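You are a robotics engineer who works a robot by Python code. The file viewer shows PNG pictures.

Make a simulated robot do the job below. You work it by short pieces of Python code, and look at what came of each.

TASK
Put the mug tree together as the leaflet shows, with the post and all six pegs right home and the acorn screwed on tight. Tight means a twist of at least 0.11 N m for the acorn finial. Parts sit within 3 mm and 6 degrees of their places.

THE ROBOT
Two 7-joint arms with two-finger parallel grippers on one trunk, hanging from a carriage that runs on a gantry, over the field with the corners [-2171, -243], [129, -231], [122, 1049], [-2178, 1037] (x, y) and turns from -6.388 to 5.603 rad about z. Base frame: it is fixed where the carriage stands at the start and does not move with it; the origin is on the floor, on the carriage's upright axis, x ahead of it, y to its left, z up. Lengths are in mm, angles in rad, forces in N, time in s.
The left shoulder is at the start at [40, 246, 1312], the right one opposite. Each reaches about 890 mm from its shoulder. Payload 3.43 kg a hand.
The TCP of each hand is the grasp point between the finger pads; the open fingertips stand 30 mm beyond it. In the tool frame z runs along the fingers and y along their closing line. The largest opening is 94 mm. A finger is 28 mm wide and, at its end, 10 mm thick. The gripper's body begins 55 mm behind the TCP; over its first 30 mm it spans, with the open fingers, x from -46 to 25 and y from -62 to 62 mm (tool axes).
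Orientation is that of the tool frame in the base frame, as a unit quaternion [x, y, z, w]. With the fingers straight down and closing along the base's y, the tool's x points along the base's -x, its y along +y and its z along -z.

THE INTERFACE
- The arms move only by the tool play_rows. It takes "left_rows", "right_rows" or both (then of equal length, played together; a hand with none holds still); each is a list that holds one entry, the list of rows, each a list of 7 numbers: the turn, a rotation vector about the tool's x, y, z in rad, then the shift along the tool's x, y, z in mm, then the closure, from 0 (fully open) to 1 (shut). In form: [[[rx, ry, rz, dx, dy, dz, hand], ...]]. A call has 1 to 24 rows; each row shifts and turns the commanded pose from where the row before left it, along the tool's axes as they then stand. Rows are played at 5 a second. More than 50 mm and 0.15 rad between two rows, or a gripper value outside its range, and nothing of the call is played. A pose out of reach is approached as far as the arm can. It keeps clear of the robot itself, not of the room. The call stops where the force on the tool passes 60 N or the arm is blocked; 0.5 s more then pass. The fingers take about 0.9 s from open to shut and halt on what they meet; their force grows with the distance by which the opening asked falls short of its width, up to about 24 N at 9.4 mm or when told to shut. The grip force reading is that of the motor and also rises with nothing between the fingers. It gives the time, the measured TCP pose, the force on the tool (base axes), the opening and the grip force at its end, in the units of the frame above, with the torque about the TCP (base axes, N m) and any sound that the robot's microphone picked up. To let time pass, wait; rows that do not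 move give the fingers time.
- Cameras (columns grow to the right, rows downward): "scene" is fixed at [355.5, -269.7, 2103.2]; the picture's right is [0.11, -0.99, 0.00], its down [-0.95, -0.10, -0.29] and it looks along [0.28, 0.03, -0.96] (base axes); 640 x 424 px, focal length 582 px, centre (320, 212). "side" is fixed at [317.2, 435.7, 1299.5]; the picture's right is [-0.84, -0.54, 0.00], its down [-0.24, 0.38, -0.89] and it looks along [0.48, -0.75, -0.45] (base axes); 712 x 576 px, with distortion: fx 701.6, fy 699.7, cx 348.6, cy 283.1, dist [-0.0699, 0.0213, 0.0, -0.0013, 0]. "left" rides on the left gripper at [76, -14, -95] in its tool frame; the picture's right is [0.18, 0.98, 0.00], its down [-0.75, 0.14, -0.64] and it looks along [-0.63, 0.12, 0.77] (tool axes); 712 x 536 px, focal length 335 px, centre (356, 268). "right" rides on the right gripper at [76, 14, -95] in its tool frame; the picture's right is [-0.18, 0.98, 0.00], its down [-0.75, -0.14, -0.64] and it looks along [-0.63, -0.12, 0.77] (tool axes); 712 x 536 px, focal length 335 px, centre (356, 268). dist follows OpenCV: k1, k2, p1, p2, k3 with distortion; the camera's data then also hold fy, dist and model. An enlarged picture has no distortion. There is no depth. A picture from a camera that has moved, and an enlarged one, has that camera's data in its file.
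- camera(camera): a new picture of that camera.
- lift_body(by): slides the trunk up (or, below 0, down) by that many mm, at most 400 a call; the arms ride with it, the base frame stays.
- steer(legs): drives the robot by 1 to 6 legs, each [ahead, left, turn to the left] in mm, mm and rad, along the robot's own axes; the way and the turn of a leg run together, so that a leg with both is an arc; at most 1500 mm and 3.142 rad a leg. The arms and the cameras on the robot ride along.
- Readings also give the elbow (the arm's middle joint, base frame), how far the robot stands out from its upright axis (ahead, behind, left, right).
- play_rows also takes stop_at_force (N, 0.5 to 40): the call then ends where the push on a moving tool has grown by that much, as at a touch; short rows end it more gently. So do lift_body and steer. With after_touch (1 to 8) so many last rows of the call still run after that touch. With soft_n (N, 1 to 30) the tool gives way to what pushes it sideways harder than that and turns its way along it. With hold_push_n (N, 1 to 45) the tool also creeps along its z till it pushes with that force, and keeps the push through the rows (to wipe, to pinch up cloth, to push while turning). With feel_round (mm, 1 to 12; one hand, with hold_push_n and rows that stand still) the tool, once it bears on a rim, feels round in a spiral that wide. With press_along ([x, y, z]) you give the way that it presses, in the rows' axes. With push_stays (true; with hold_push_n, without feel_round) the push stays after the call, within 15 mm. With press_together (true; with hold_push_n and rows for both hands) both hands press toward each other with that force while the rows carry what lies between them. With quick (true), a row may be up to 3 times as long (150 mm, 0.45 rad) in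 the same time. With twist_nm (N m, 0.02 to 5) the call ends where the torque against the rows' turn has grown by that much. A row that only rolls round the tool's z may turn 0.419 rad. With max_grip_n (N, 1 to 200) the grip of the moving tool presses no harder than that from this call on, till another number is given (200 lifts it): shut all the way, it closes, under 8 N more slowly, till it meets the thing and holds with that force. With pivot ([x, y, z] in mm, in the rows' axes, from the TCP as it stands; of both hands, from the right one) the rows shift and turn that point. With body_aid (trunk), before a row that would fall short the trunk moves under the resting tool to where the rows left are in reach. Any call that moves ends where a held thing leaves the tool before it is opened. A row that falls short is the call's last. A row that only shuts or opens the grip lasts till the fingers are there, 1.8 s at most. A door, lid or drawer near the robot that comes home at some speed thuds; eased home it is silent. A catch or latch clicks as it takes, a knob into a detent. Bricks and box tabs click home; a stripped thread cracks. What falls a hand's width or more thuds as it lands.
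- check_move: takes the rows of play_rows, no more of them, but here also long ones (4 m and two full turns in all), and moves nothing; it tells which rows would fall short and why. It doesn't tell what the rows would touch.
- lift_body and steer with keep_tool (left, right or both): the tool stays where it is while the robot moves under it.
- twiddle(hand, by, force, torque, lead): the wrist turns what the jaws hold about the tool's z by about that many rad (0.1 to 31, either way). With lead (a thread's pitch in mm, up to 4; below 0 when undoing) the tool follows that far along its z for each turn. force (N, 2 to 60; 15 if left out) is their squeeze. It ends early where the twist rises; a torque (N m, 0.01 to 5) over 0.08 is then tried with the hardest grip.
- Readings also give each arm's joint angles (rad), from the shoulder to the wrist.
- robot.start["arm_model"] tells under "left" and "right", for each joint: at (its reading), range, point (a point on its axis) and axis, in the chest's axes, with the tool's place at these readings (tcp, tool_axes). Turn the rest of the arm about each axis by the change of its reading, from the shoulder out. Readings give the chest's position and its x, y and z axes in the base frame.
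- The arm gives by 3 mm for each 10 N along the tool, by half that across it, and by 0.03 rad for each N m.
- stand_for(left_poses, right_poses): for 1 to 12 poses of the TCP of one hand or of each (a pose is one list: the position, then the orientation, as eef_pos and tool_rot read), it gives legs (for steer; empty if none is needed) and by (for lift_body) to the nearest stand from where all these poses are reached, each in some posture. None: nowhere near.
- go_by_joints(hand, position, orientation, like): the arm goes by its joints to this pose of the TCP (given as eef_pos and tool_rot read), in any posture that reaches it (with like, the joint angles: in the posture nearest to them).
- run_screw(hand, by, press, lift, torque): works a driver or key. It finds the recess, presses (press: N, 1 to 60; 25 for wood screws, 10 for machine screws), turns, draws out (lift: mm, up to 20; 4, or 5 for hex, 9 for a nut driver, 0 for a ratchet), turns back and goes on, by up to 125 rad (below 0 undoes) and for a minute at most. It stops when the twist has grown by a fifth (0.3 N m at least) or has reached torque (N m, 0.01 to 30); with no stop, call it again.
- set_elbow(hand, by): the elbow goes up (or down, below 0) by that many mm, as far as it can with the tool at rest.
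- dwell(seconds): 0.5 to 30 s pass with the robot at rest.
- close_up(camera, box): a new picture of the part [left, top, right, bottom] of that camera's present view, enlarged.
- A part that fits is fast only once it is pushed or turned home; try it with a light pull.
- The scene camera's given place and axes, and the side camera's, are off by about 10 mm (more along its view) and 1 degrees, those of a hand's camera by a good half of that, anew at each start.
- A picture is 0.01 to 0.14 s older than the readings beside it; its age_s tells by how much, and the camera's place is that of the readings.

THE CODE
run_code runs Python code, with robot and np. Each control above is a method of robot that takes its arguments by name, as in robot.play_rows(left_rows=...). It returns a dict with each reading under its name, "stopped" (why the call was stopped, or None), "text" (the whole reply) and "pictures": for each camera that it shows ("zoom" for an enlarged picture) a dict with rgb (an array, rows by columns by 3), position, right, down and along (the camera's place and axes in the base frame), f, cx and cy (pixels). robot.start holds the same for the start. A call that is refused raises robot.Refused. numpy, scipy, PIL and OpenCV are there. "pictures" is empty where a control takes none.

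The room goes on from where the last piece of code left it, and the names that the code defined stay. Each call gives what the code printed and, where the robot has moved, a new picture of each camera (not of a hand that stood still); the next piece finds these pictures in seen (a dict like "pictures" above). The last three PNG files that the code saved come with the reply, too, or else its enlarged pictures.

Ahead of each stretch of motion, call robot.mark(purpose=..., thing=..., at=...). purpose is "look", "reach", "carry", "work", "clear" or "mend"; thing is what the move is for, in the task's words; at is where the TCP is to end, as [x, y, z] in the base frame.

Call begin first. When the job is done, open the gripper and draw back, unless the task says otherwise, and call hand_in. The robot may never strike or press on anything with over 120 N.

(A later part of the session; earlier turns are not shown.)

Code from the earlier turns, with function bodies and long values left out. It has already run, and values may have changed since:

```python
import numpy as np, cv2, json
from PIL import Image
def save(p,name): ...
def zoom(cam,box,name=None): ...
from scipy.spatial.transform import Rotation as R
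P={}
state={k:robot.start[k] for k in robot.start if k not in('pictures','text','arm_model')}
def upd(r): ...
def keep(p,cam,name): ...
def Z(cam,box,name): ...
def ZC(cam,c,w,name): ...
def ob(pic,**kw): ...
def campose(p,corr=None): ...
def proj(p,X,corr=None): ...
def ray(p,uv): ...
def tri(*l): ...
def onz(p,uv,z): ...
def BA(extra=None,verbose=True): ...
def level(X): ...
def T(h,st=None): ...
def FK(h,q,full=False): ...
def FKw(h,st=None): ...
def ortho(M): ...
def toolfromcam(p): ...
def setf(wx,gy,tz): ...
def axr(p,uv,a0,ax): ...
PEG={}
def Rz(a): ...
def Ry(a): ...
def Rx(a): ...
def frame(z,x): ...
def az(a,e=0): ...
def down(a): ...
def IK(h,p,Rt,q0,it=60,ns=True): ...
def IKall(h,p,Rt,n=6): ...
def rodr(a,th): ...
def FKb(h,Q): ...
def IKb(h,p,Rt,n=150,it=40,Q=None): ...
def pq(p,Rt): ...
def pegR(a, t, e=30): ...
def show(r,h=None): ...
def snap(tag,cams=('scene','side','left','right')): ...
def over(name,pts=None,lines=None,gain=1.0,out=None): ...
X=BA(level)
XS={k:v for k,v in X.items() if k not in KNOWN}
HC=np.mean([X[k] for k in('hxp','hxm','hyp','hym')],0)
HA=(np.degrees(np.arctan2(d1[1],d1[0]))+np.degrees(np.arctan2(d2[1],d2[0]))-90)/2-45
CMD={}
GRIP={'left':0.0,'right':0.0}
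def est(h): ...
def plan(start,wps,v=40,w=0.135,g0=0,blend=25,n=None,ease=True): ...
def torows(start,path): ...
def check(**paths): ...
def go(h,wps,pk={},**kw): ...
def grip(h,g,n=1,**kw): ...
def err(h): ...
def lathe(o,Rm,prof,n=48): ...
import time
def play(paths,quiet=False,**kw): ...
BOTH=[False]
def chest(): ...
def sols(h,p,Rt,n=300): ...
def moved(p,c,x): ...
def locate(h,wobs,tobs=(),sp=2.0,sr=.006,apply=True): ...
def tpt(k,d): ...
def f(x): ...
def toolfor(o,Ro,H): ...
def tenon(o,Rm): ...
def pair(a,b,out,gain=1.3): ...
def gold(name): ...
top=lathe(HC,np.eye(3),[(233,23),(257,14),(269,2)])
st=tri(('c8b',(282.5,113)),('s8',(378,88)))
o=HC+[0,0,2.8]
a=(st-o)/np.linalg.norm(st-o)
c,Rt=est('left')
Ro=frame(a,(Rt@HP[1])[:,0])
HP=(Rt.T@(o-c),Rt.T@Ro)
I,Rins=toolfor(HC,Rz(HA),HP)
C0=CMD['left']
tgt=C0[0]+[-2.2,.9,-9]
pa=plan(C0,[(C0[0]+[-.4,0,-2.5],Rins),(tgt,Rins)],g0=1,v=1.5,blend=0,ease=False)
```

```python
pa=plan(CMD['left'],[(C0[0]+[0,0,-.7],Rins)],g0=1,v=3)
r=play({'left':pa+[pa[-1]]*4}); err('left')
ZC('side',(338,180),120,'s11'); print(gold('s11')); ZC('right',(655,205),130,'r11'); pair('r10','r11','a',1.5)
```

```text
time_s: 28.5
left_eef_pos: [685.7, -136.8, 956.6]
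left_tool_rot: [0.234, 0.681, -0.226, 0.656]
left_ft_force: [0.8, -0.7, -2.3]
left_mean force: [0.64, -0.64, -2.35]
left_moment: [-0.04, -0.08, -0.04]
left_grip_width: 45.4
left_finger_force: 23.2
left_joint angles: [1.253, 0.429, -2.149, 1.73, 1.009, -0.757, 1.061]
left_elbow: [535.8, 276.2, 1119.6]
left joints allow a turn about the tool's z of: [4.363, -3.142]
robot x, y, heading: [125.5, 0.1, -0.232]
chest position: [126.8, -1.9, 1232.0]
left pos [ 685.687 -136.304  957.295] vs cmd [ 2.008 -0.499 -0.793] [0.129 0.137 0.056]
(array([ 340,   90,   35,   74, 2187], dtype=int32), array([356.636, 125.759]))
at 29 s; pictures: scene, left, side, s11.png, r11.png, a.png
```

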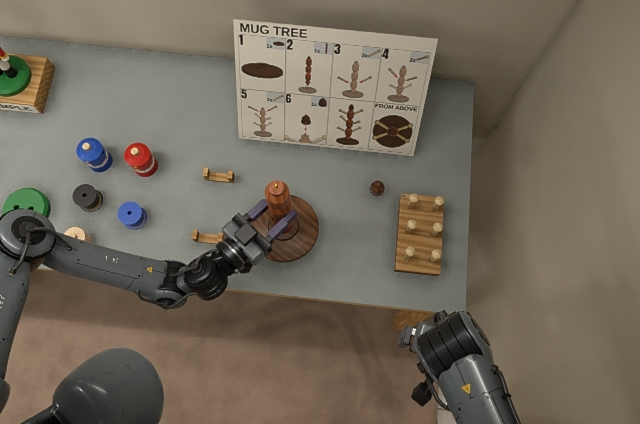

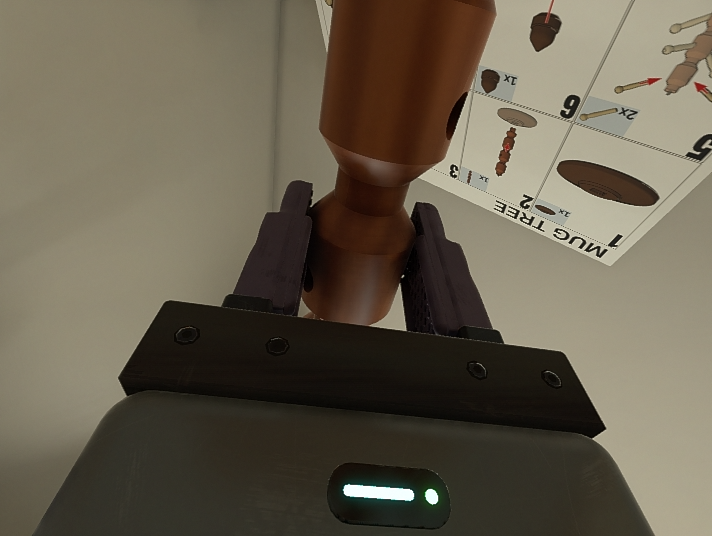

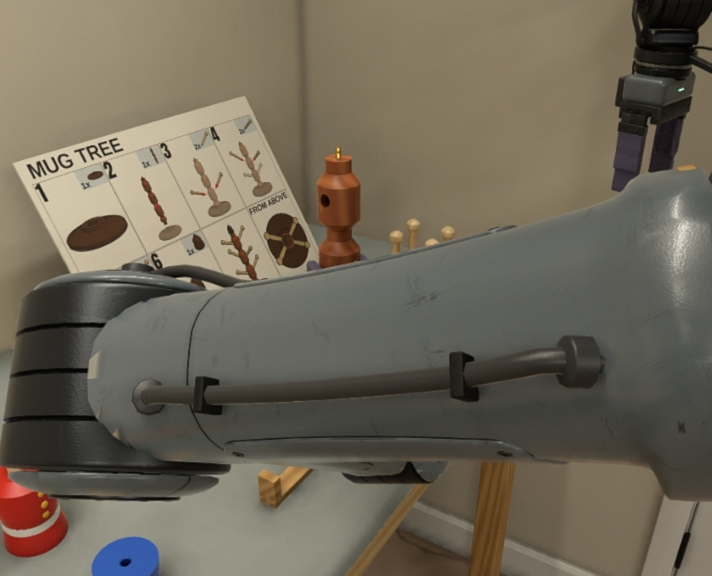

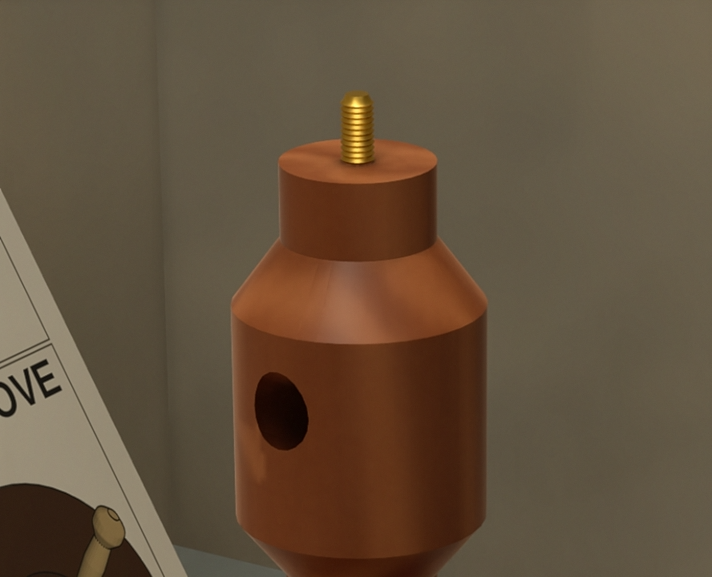

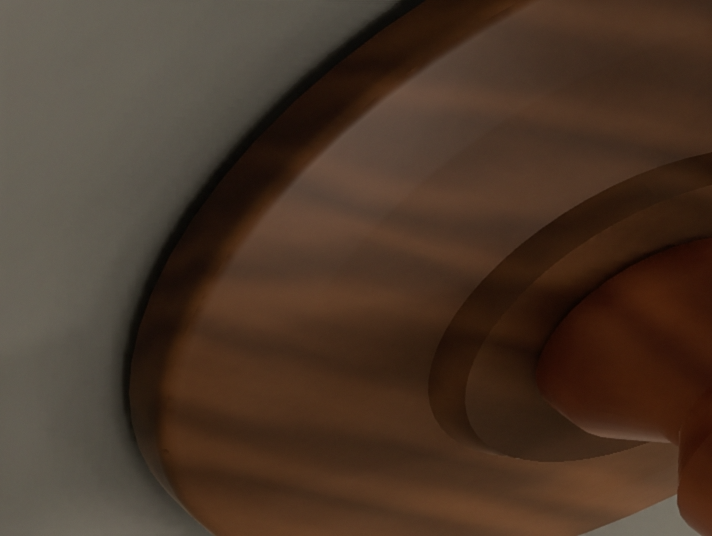

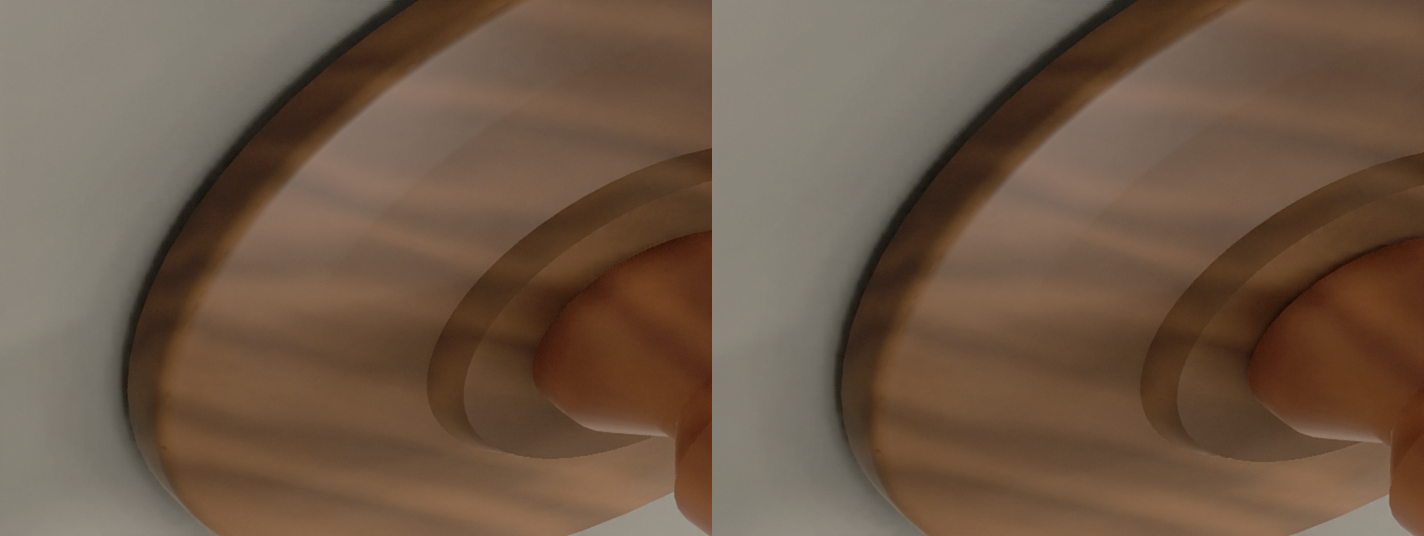

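```python
TP=np.array([HC[0],HC[1],1105.5]); Rtop=down(172)
back=az(HA+180)
p0=CMD['left'][0]+[0,0,-2]
pa=[(p0,Rins,1.0),(p0,Rins,0.2)]
Rmid=frame(az(HA+8,-45),[0,0,-1])
pa+=plan((p0,Rins),[(np.r_[HC[:2],1070]+back*28,Rmid),(TP+[0,0,14],Rtop,0.35),(TP+[0,0,4],Rtop,.45)],g0=.2,v=30,w=.125,blend=15)
print(len(pa),check(left=pa))
for p,Rm,g in pa:
    e=p+Rm@[-46,0,-55]; print((p-np.r_[HC[:2],0]).round(),round((e-HC)@back),round(e[2]),round(g,2))
```

```text
17 every row is in reach
[-11.   8. 956.] 67 1004 1.0
[-11.   8. 956.] 67 1004 0.2
[-12.   9. 965.] 65 1016 0.2
[-14.  10. 983.] 61 1040 0.2
[ -15.   11. 1001.] 56 1063 0.2
[ -17.   13. 1020.] 51 1085 0.2
[ -19.   14. 1038.] 45 1106 0.2
[ -21.   16. 1056.] 39 1126 0.2
[ -22.   16. 1071.] 32 1143 0.21
[ -19.   14. 1079.] 20 1150 0.23
[ -15.   11. 1086.] 8 1157 0.25
[ -12.    9. 1093.] -3 1162 0.27
[  -9.    7. 1100.] -14 1166 0.29
[  -6.    4. 1107.] -24 1170 0.31
[  -2.    2. 1114.] -34 1173 0.33
[  -0.    0. 1116.] -40 1171 0.38
[   0.    0. 1110.] -41 1164 0.45
at 29 s; pictures: scene, side
```

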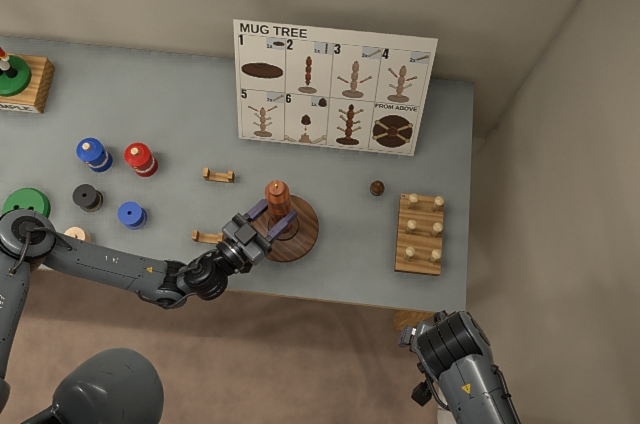

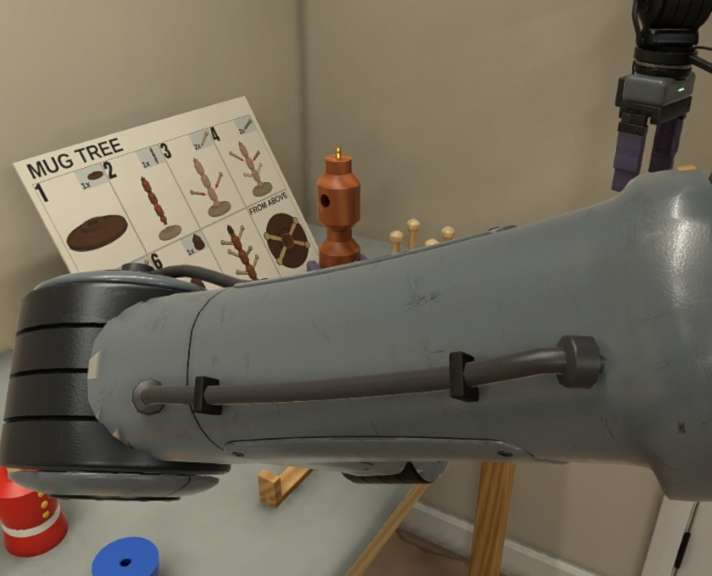

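```python
robot.mark(purpose='reach',thing='post',at=TP.tolist())
r=play({'left':pa}); time.sleep(.4); err('left')
ZC('side',(338,170),140,'s12'); ZC('left',(350,230),260,'l12')
c,Rt=toolfromcam('l12'); w=state['left_grip_width']/2+1
top=lathe(HC,np.eye(3),[(230.5,23),(243,14),(257,14),(269,2)])
over('s12',{f'{x}{y}':c+Rt@[x,y,30] for x in(14,-14) for y in(w,-w)},top,gain=1.2); over('l12',None,top,gain=1.2)
```

```text
time_s: 33.3
left_eef_pos: [695.7, -142.6, 1110.2]
left_tool_rot: [0.072, 0.997, 0.0, 0.001]
left_ft_force: [-0.1, 0.4, 0.1]
left_moment: [-0.02, 0.02, 0.02]
left_grip_width: 51.1
left_finger_force: 0.1
left_joint angles: [2.028, -0.183, -2.096, 0.834, -1.445, 0.733, 2.597]
left_elbow: [494.1, 77.7, 1363.6]
left joints allow a turn about the tool's z of: [6.109, -0.349]
robot x, y, heading: [125.5, 0.2, -0.23]
chest position: [126.9, -1.6, 1232.3]
left pos [ 696.282 -142.282 1109.463] vs cmd [ 1.864  1.657 -0.037] [ 0.058 -0.101 -0.226]
s12 1426.55 [313.6 327.1]
s12 14-26.55 [482.1 266.3]
s12 -1426.55 [211.  298.6]
s12 -14-26.55 [380.8 240.5]
at 33 s; pictures: scene, left, side, s12.png, l12.png
```

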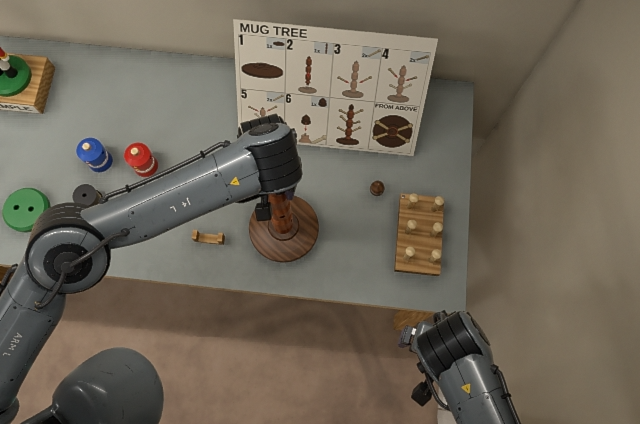

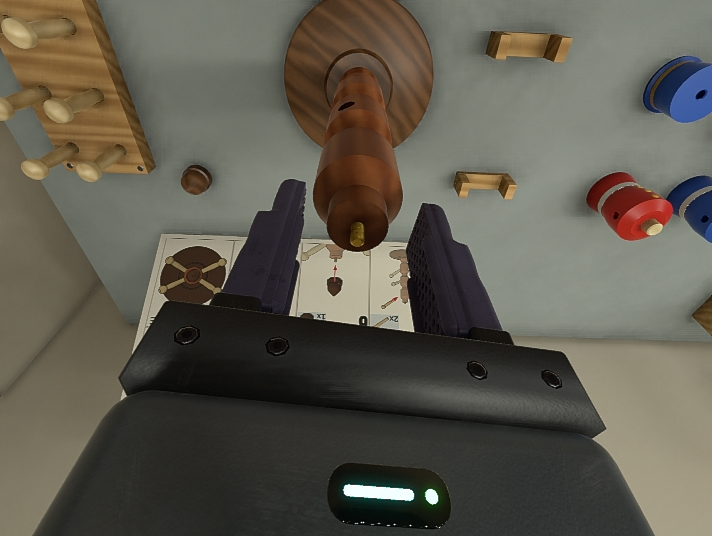

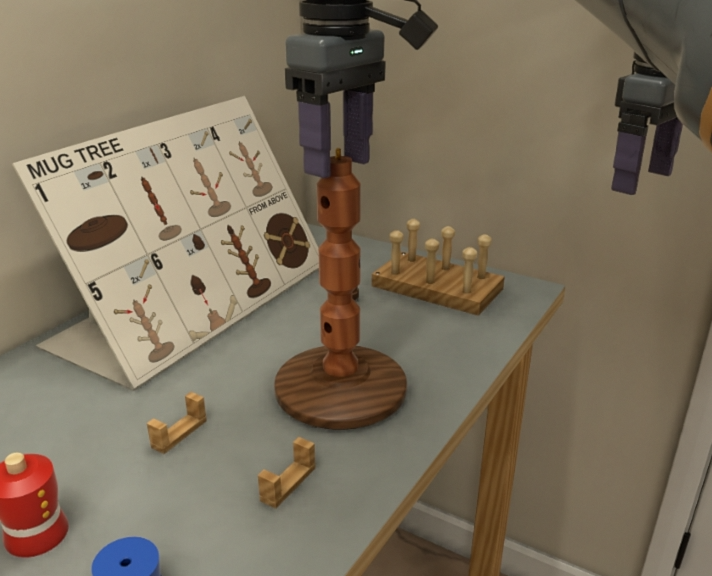

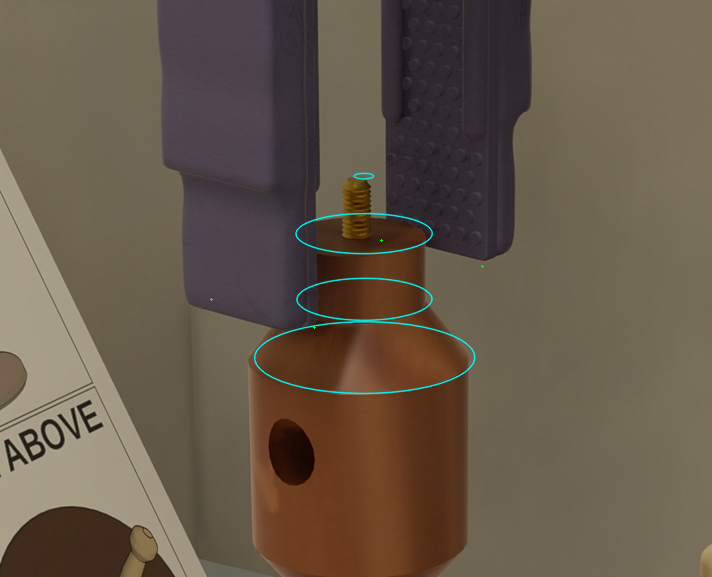

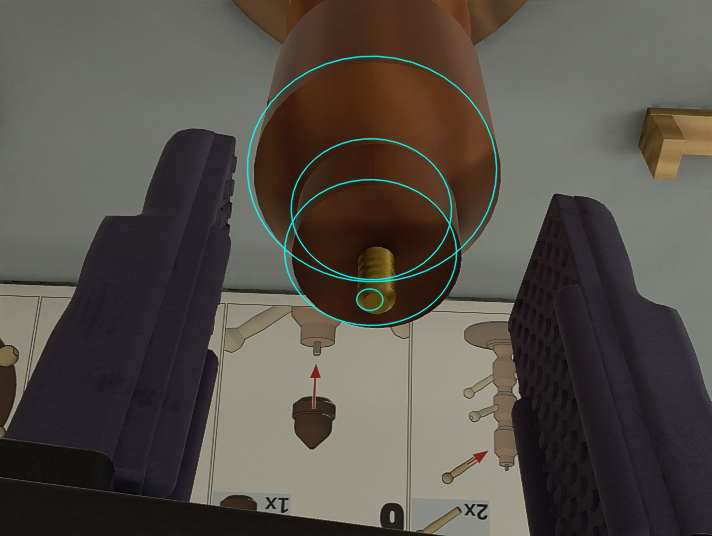

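```python
def tray(name,uv):
    c,Rt=toolfromcam(name); o,d=ray(name,uv); return Rt.T@(o-c),Rt.T@d
def tonz(name,uv,z):
    o,d=tray(name,uv); return o+d*(z-o[2])/d[2]
s_=tonz('l12',(376,302),9.7); print(s_,tonz('l12',(376,255),22))
p1=CMD['left'][0]+Rtop@[s_[0],s_[1],5.0]
robot.mark(purpose='work',thing='post',at=p1.tolist())
r=play({'left':[(p1,Rtop,.6),(p1,Rtop,1.0),(p1,Rtop,1.0),(p1,Rtop,1.0)]}); err('left'); E0=est('left'); C0=CMD['left']
ZC('side',(338,215),120,'s13a')
r=grip('left',1.0,8,hold_push_n=42); print(est('left')[0]-E0[0])
ZC('side',(338,215),120,'s13b'); pair('s13a','s13b','a')
```

```text
[ 0.364 -0.956  9.7  ] [ 1.106 -1.181 22.   ]
time_s: 34.5
left_eef_pos: [696.6, -144.2, 1105.2]
left_tool_rot: [0.072, 0.997, 0.0, -0.002]
left_ft_force: [0.6, 0.8, 3.0]
left_mean force: [-0.1, 0.81, 1.8]
left_moment: [0.08, 0.01, 0.01]
left_grip_width: 27.3
left_finger_force: 23.8
left_joint angles: [2.037, -0.188, -2.136, 0.852, -1.401, 0.771, 2.627]
left_elbow: [491.5, 74.5, 1361.1]
left joints allow a turn about the tool's z of: [6.109, -0.349]
robot x, y, heading: [125.5, 0.1, -0.232]
chest position: [127.0, -1.8, 1232.5]
left pos [ 695.811 -144.221 1104.598] vs cmd [1.886 0.614 0.098] [ 0.021  0.266 -0.269]
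time_s: 36.3
left_eef_pos: [697.7, -145.6, 1104.4]
left_tool_rot: [0.068, 0.998, -0.003, 0.002]
left_ft_force: [-3.2, 1.4, 42.1]
left_mean force: [-3.06, 1.1, 33.47]
left_moment: [0.26, 0.16, 0.08]
left_grip_width: 27.2
left_finger_force: 23.6
left_joint angles: [2.032, -0.178, -2.117, 0.864, -1.401, 0.747, 2.639]
left_elbow: [497.6, 76.5, 1364.1]
left joints allow a turn about the tool's z of: [6.109, -0.349]
robot x, y, heading: [125.5, 0.1, -0.232]
chest position: [127.8, -1.5, 1232.2]
[ 1.905 -0.491  0.01 ]
at 36 s; pictures: scene, left, side, s13a.png, s13b.png, a.png
```

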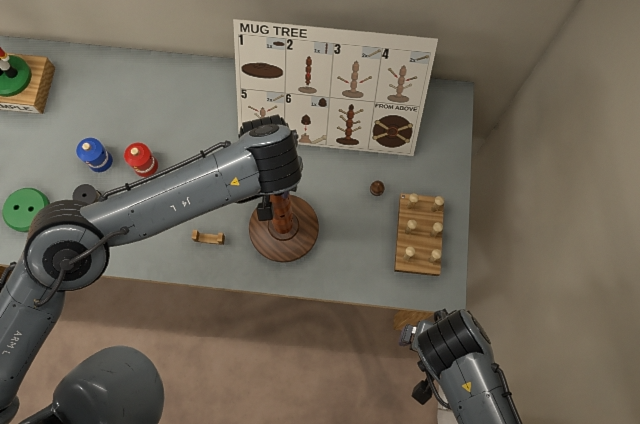

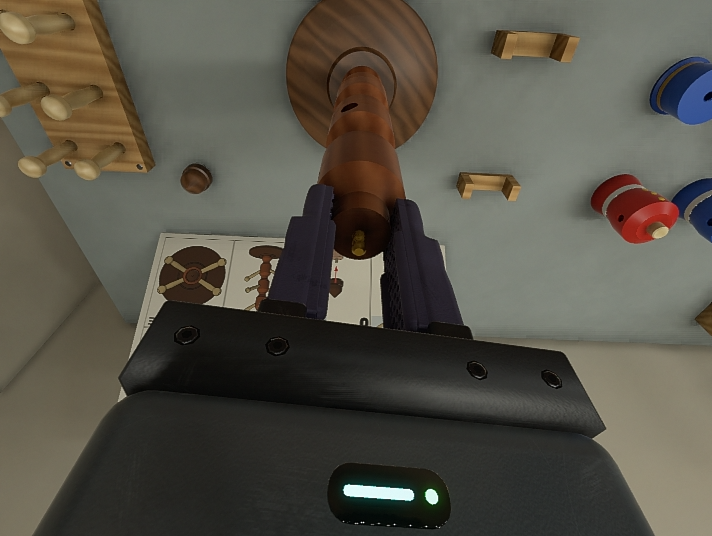

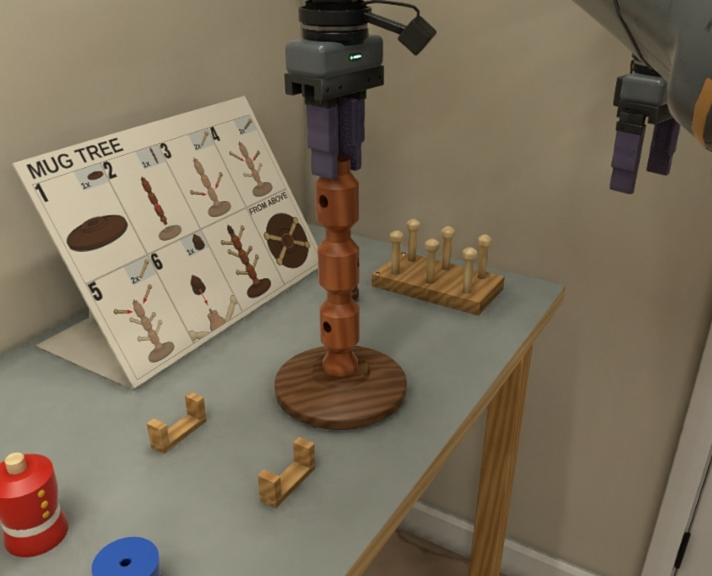

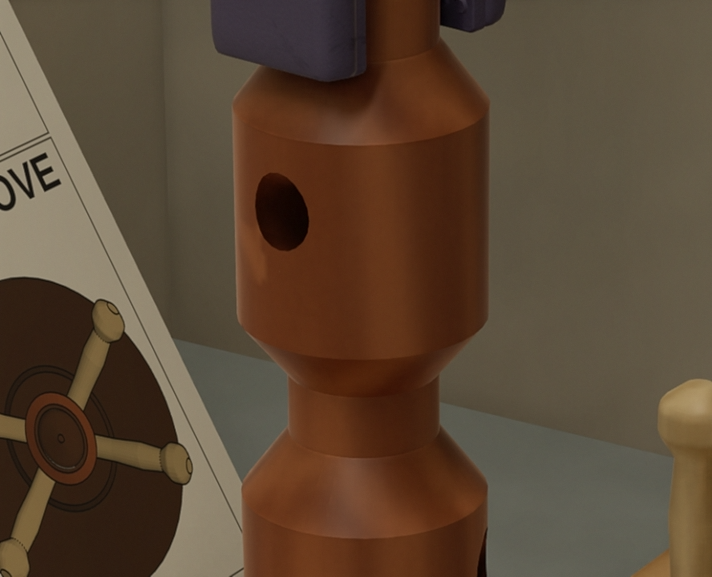

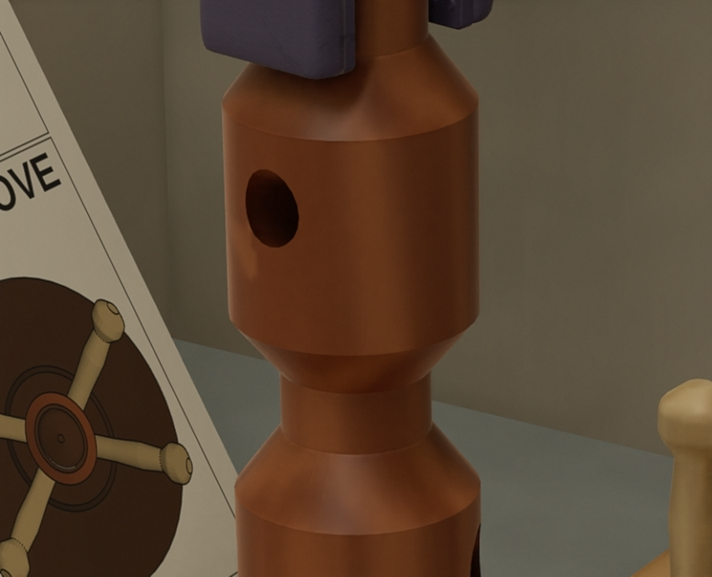

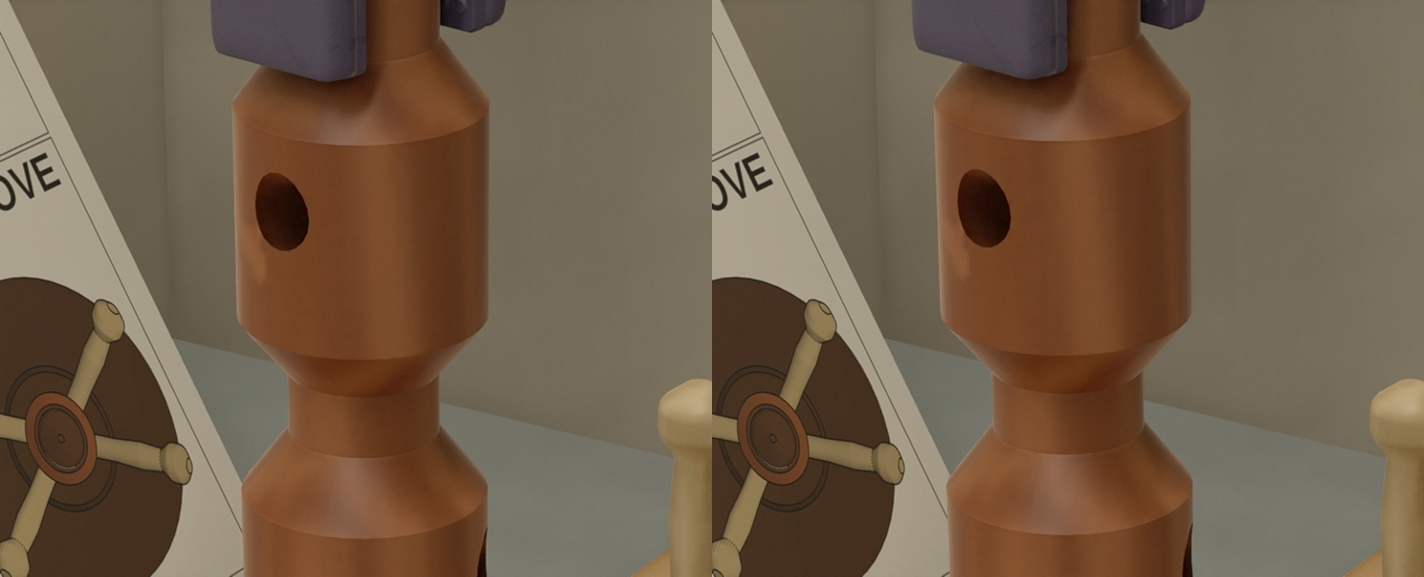

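```python
def rel(h,d,n=3,hold=3,rot=(0,0,0),g=None,**kw):
    g=GRIP[h] if g is None else g
    rows=[[*(np.array(rot)/n).tolist(),*(np.array(d)/n).tolist(),g]]*n+[[0,0,0,0,0,0,g]]*hold
    GRIP[h]=g; return show(robot.play_rows(**{h+'_rows':[rows]},**kw),None if BOTH[0] else h)
r=rel('left',[0,0,-14],4); print(est('left')[0]-E0[0])
```

```text
time_s: 37.8
left_eef_pos: [696.7, -145.4, 1104.1]
left_tool_rot: [0.071, 0.997, 0.001, 0.001]
left_ft_force: [0.0, 0.7, 11.2]
left_mean force: [-0.72, 0.56, 11.1]
left_moment: [-0.02, -0.12, 0.03]
left_grip_width: 27.2
left_finger_force: 23.6
left_joint angles: [2.059, -0.19, -2.176, 0.885, -1.351, 0.803, 2.67]
left_elbow: [490.3, 78.3, 1366.6]
left joints allow a turn about the tool's z of: [6.109, -0.349]
robot x, y, heading: [125.5, 0.1, -0.232]
chest position: [126.3, -1.7, 1230.9]
[ 0.515 -1.155  0.26 ]
at 38 s; pictures: scene, side
```

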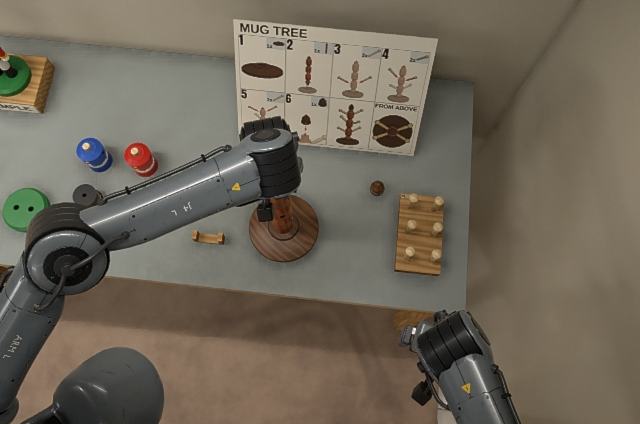

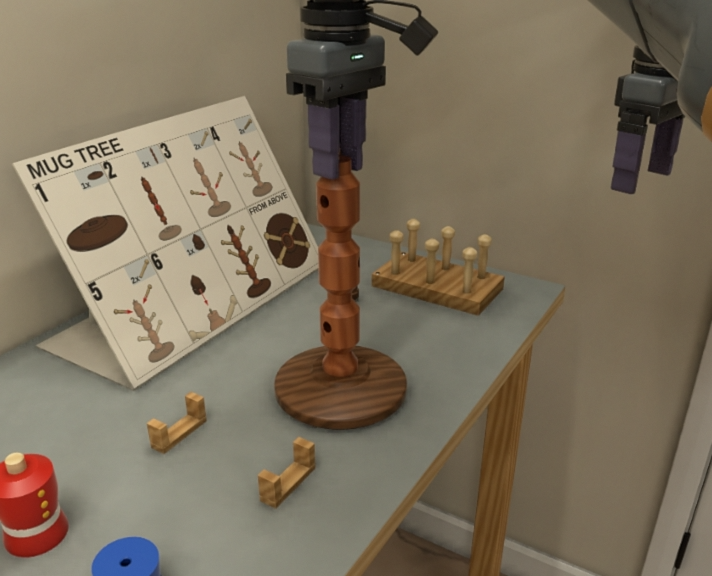

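```python
ZC('side',(341,375),145,'s14a')
r=rel('left',[0,0,-8.5],4,4); print(est('left')[0]-E0[0])
ZC('side',(341,375),145,'s14b'); pair('s14a','s14b','a')
import os
for n in('s14a','s14b'): os.remove(n+'.png')
```

```text
time_s: 39.5
left_eef_pos: [694.4, -146.1, 1107.8]
left_tool_rot: [0.072, 0.997, 0.001, -0.001]
left_ft_force: [-0.6, -0.1, -2.3]
left_mean force: [0.57, -0.23, -1.97]
left_moment: [0.04, -0.04, -0.02]
left_grip_width: 27.2
left_finger_force: 23.8
left_joint angles: [2.077, -0.197, -2.206, 0.897, -1.323, 0.838, 2.69]
left_elbow: [489.0, 75.4, 1372.2]
left joints allow a turn about the tool's z of: [6.109, -0.349]
robot x, y, heading: [125.5, 0.1, -0.232]
chest position: [124.7, -0.2, 1231.7]
[-1.    -2.017  3.519]
at 40 s; pictures: scene, side, a.png
```

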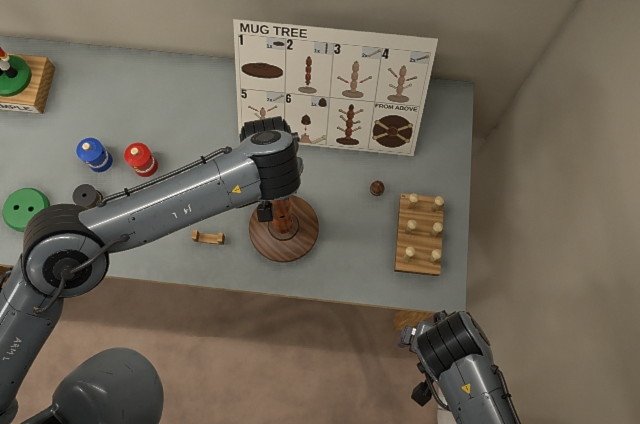

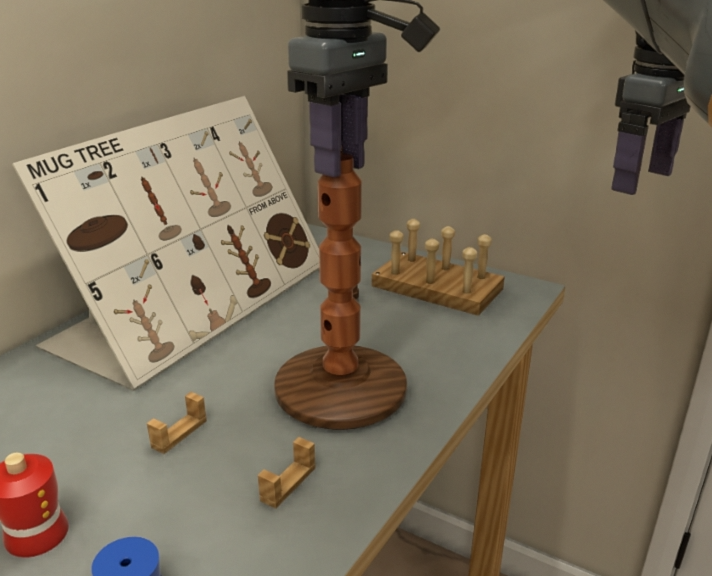

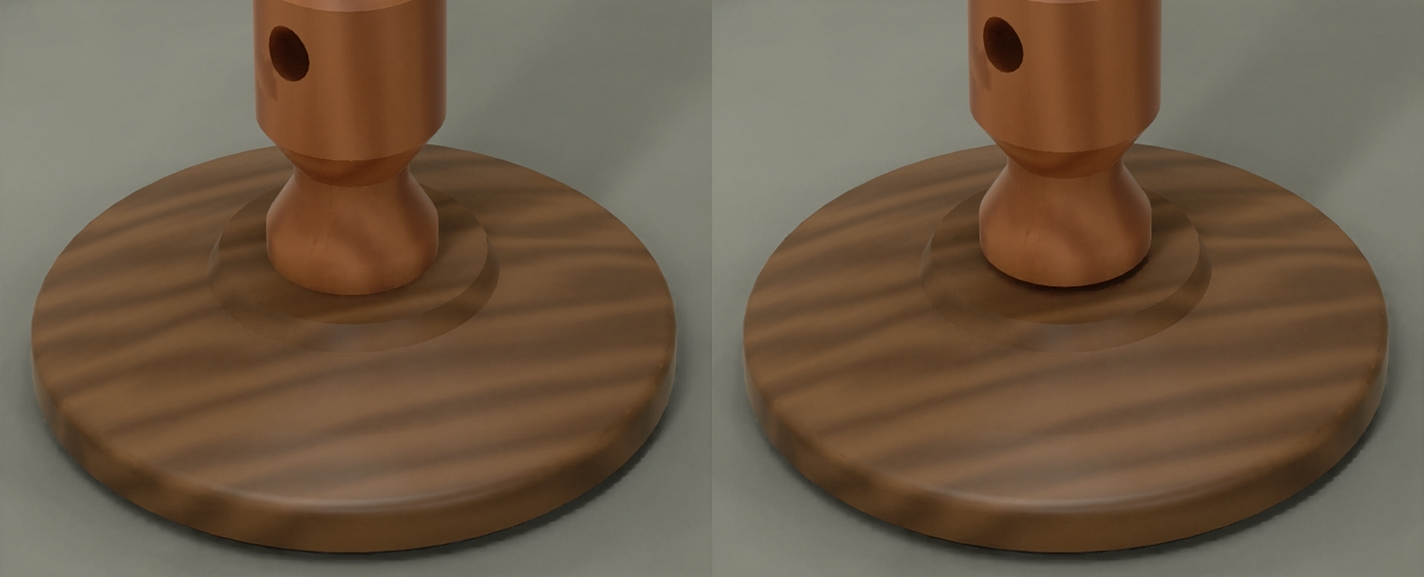

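```python
robot.mark(purpose='work',thing='post',at=E0[0].tolist())
c,Rt=est('left')
r=rel('left',Rt.T@np.array([.5,1.0,-3.3]),2,2); print(est('left')[0]-E0[0]); CMD['left']=est('left')
ZC('scene',(370,125),106,'lf1'); ZC('scene',(378,78),106,'lf2')
bl=X['lfl']; br=X['lfr']; tl=tri(('scene0',(234,19)),('side0',(14,164))); ex=(br-bl)/np.linalg.norm(br-bl); ey=tl-bl; ey-=ex*(ey@ex); print(np.linalg.norm(ey)); ey/=np.linalg.norm(ey)
def rect(name,x0,x1,y0,y1,s,out):
    u,v=np.meshgrid(np.arange(x0,x1,1/s),np.arange(y1,y0,-1/s)); uv=proj(name,bl+u[...,None]*ex+v[...,None]*ey).astype(np.float32)
    im=cv2.remap(P[name]['rgb'].astype(np.uint8),uv[...,0],uv[...,1],cv2.INTER_CUBIC); Image.fromarray(np.clip((im/255.)**.7*255,0,255).astype(np.uint8)).save(out)
rect('lf1',205,420,0,140,5,'a.png'); rect('lf2',205,420,130,270,5,'b.png')
ZC('side',(335,215),100,'s15'); over('s15',gain=1.8)
```

```text
time_s: 40.4
left_eef_pos: [694.6, -145.1, 1105.9]
left_tool_rot: [0.072, 0.997, 0.001, -0.002]
left_ft_force: [-0.2, 0.9, 1.2]
left_mean force: [0.12, -0.08, 0.88]
left_moment: [-0.07, 0.06, 0.03]
left_grip_width: 27.2
left_finger_force: 23.9
left_joint angles: [2.072, -0.192, -2.203, 0.899, -1.321, 0.834, 2.69]
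left_elbow: [489.5, 78.8, 1375.8]
left joints allow a turn about the tool's z of: [6.109, -0.349]
robot x, y, heading: [125.5, 0.1, -0.232]
chest position: [124.8, -0.3, 1231.8]
[-1.178 -0.235  1.643]
300.6732417954304
at 40 s; pictures: scene, side, a.png, b.png, s15.png
```

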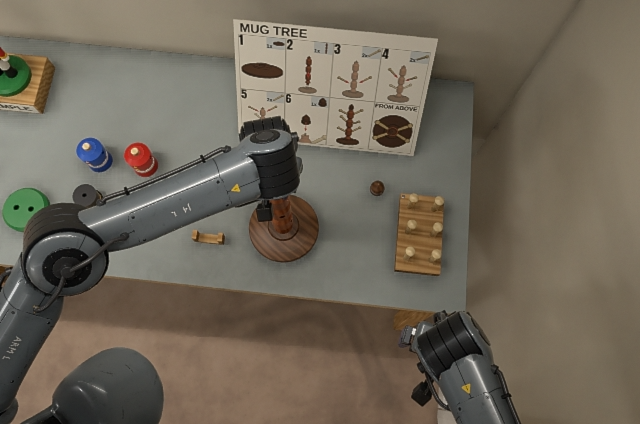

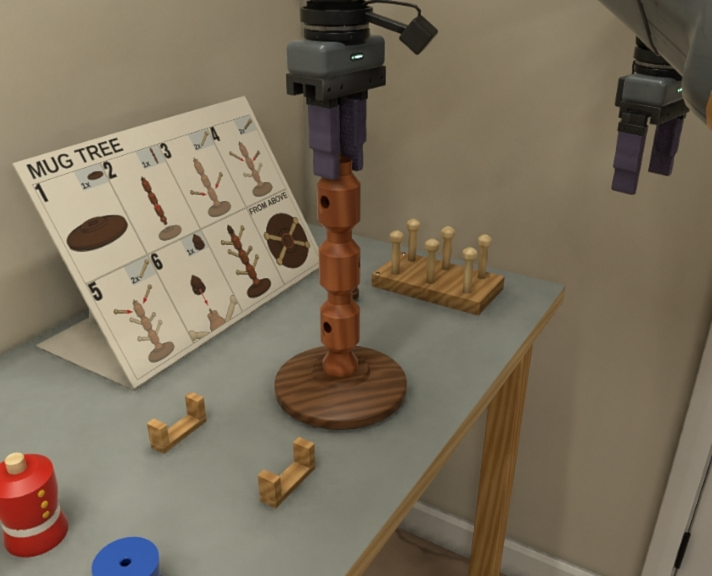

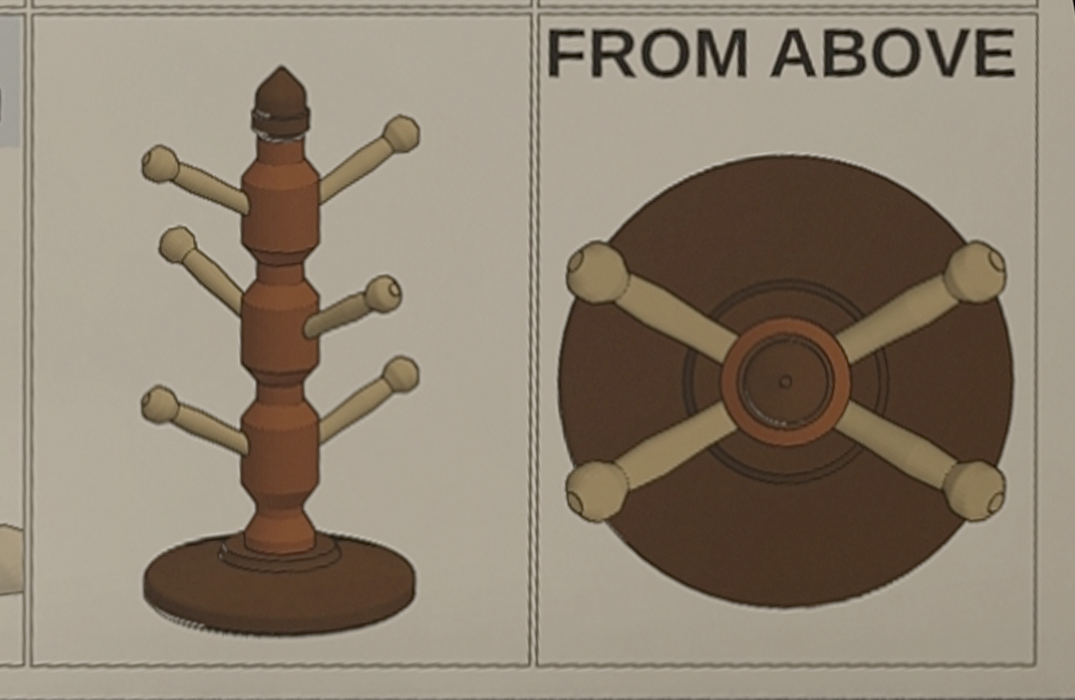

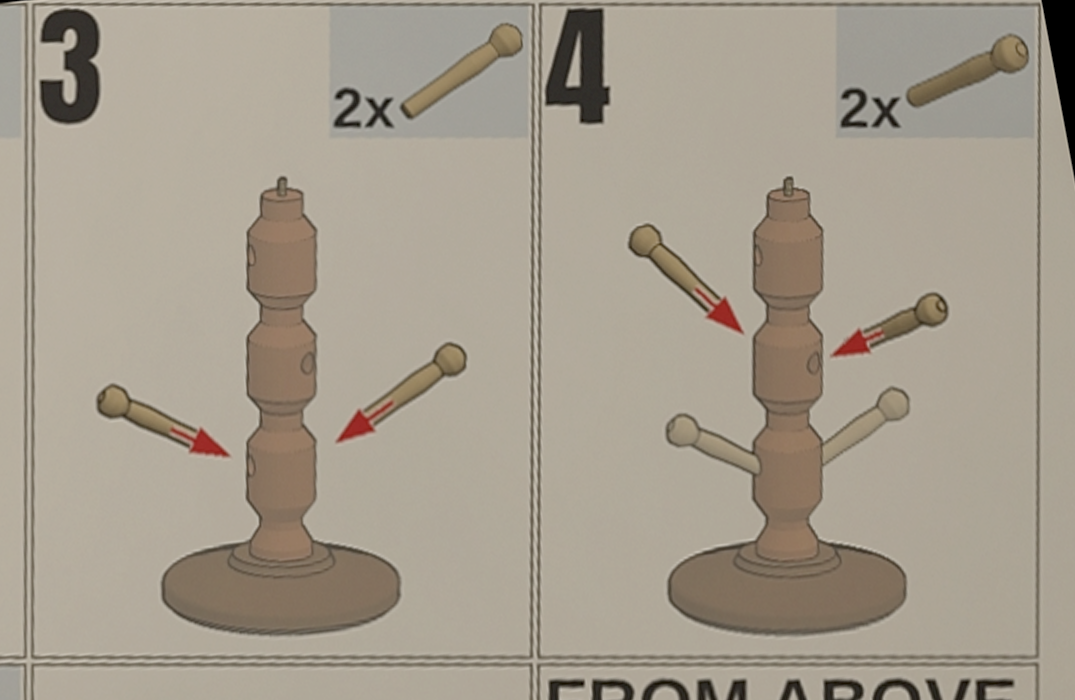

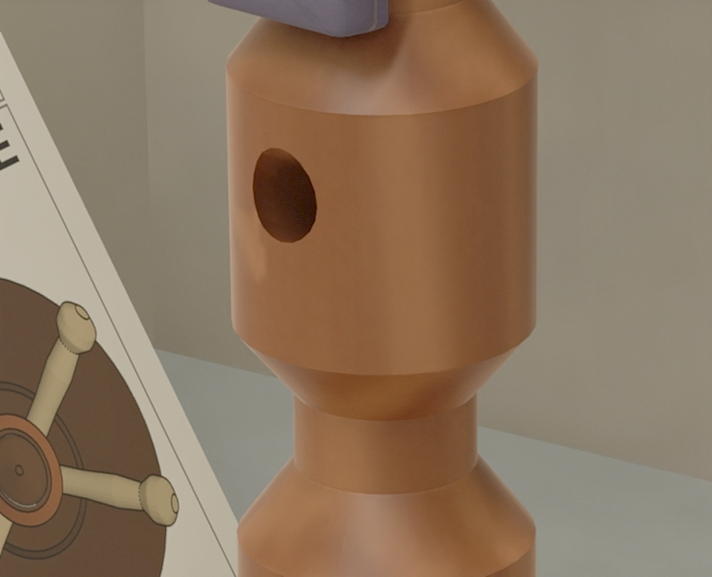

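```python
for n,a,b,c in (('pp',(327,93),(262,167),(402,473)),('pm',(429,104),(328,120),(256,491)),('cp',(320,198),(402,200),(371,368)),('cm',(423,209),(465,150),(215,389)),('mp',(312,306),(550,235),(335,247)),('mm',(417,317),(609,182),(168,271))):
    PEG[n]=tri(('sc_rack',a),('si_rack',b),('ri_rack',c)); print(n,PEG[n])
PSI=HA-60; TL=20
Rpick=pegR(PSI,TL,90); Rput=pegR(PSI,TL); BT=np.array([0,0,15.])
def pickpos(n): return PEG[n]-Rpick@BT
for n in PEG:
    m,Q,E=sols('right',pickpos(n),Rpick); i=np.flatnonzero((Q[:,2]<-1.2)&(Q[:,1]<1.5)); print(n,*((m[i[0]].round(2),Q[i[0]],E[i[0]]) if len(i) else ['none']))
p=pickpos('mp')+[0,0,45]
m,Q,E=sols('right',p,Rpick); i=np.flatnonzero((Q[:,2]<-1.2)&(Q[:,1]<1.5))[0]; print(m[i],Q[i],E[i]); Qr=Q[i]
c,C=chest(); q0=np.array(state['right_joint angles'])
for u in np.linspace(0,1,9):
    t,Rm,pts,_=FK('right',q0+u*(Qr-q0),True); print((c+C@t).round(),(C@Rm)[:,2],(c+C@pts[3]).round())
CMD['right']=est('right')
pa=plan(CMD['right'],[(p,Rpick),(pickpos('mp'),Rpick),(pickpos('pm'),Rpick)]); print(len(pa),check(right=pa))
```

```text
pp [ 773.82  -425.567  880.858]
pm [ 773.915 -481.634  880.93 ]
cp [ 713.73  -425.773  881.005]
cm [ 713.645 -481.652  881.462]
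mp [ 653.541 -425.766  881.312]
mm [ 653.514 -481.67   881.834]
pp 0.55 [ 1.583  0.39  -2.01   0.844 -0.917  0.15   2.025] [ 401.001 -422.16  1222.43 ]
pm 0.53 [ 1.538  0.39  -1.968  0.645 -0.938  0.223  1.849] [ 400.469 -421.809 1209.004]
cp 0.55 [ 1.637  0.61  -1.997  1.244 -0.919 -0.009  2.13 ] [ 356.221 -481.962 1238.306]
cm 0.54 [ 1.639  0.648 -2.03   1.139 -0.887  0.076  2.019] [ 347.099 -491.336 1237.488]
mp 0.49 [ 1.615  0.799 -1.912  1.523 -0.975 -0.153  2.163] [ 308.99  -523.821 1232.925]
mm 0.54 [ 1.647  0.847 -1.973  1.432 -0.925 -0.064  2.049] [ 295.018 -533.437 1238.391]
0.48335593753166517 [ 1.817  0.78  -2.082  1.582 -0.96  -0.049  2.255] [ 308.066 -520.17  1280.444]
[ 444. -455. 1051.] [ 0.     0.001 -1.   ] [ 175. -541. 1393.]
[ 421. -532. 1048.] [ 0.119  0.036 -0.992] [ 105. -562. 1366.]
[ 405. -568. 1015.] [ 0.219  0.109 -0.97 ] [  61. -576. 1315.]
[ 415. -564.  966.] [ 0.293  0.203 -0.934] [  53. -584. 1254.]
[ 452. -526.  921.] [ 0.326  0.293 -0.899] [  81. -587. 1202.]
[ 503. -472.  894.] [ 0.32   0.346 -0.882] [ 135. -583. 1173.]
[ 555. -423.  887.] [ 0.295  0.322 -0.9  ] [ 202. -572. 1177.]
[ 603. -402.  900.] [ 0.291  0.196 -0.937] [ 264. -551. 1215.]
[ 648. -425.  940.] [ 0.34  -0.037 -0.94 ] [ 308. -520. 1280.]
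12 right hand would fall short: row 8, 9, 10, 11, 12 (row 8: joint 1, 2 at its end (1 is at the shoulder); short by 9.0 mm and 0.0 rad; another posture of the arm reaches the last pose; with body_aid the robot looks for a place from which the rows are in reach)
at 40 s; pictures: scene, side
```

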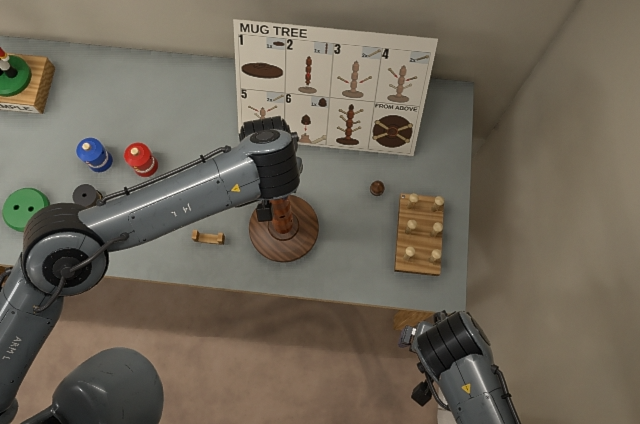

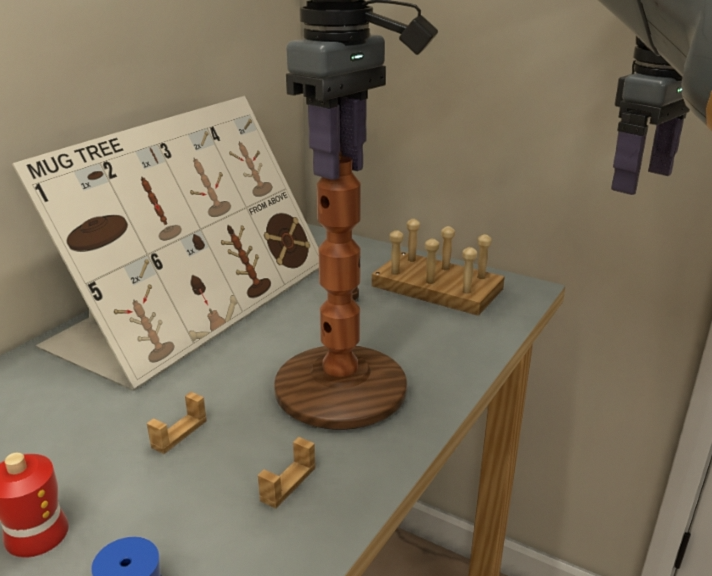

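```python
p=pickpos('mp')+[0,0,100]
m,Q,E=sols('right',p,Rpick); i=np.flatnonzero((Q[:,2]<-1.2)&(Q[:,1]<1.5))[0]; print(m[i],Q[i],E[i]); Qr=Q[i]
robot.mark(purpose='reach',thing='peg',at=pickpos('mp').tolist())
r=show(robot.go_by_joints(hand='right',position=p.tolist(),orientation=R.from_matrix(Rpick).as_quat().tolist(),like=Qr.tolist()))
CMD['right']=(p,Rpick); time.sleep(.4); err('right')
ZC('right',(330,170),300,'r16'); over('r16',{**XS,**PEG},gain=1.3)
```

```text
0.44013021361756755 [ 1.95   0.779 -2.108  1.613 -1.026  0.03   2.288] [ 299.84  -518.204 1313.351]
time_s: 46.0
left_eef_pos: [694.9, -145.1, 1105.9]
left_tool_rot: [0.072, 0.997, 0.0, -0.002]
left_ft_force: [-0.9, 0.0, 2.2]
left_moment: [-0.12, 0.0, -0.03]
left_grip_width: 27.2
left_finger_force: 24.1
left_joint angles: [2.068, -0.19, -2.197, 0.901, -1.323, 0.826, 2.688]
left_elbow: [487.5, 75.9, 1371.2]
right_eef_pos: [648.7, -425.1, 994.4]
right_tool_rot: [0.055, 0.984, -0.011, 0.172]
right_ft_force: [-0.1, 0.3, -1.0]
right_moment: [0.04, -0.04, 0.01]
right_grip_width: 94.1
right_finger_force: 0.0
right_joint angles: [1.899, 0.798, -2.026, 1.606, -1.077, -0.002, 2.265]
right_elbow: [299.2, -522.4, 1304.3]
robot x, y, heading: [125.5, 0.1, -0.232]
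chest position: [125.4, -0.5, 1233.3]
right pos [ 648.573 -425.18   994.271] vs cmd [ 0.132  0.026 -1.136] [-0.119  0.209 -0.145]
r16 actip [669.3 346.1]
r16 lfr [510.8 433.5]
r16 lfri [529.4 441.8]
r16 riv [510.3 318.4]
r16 rk_pp [530. 325.]
r16 rk_ppb [521.7 288.9]
r16 pp [479.3 409.8]
r16 pm [337.5 442.3]
r16 cp [436.9 299.1]
r16 cm [269.5 343.4]
r16 mp [373.3 130.8]
r16 mm [168.1 195.7]
at 46 s; pictures: scene, right, side, r16.png
```

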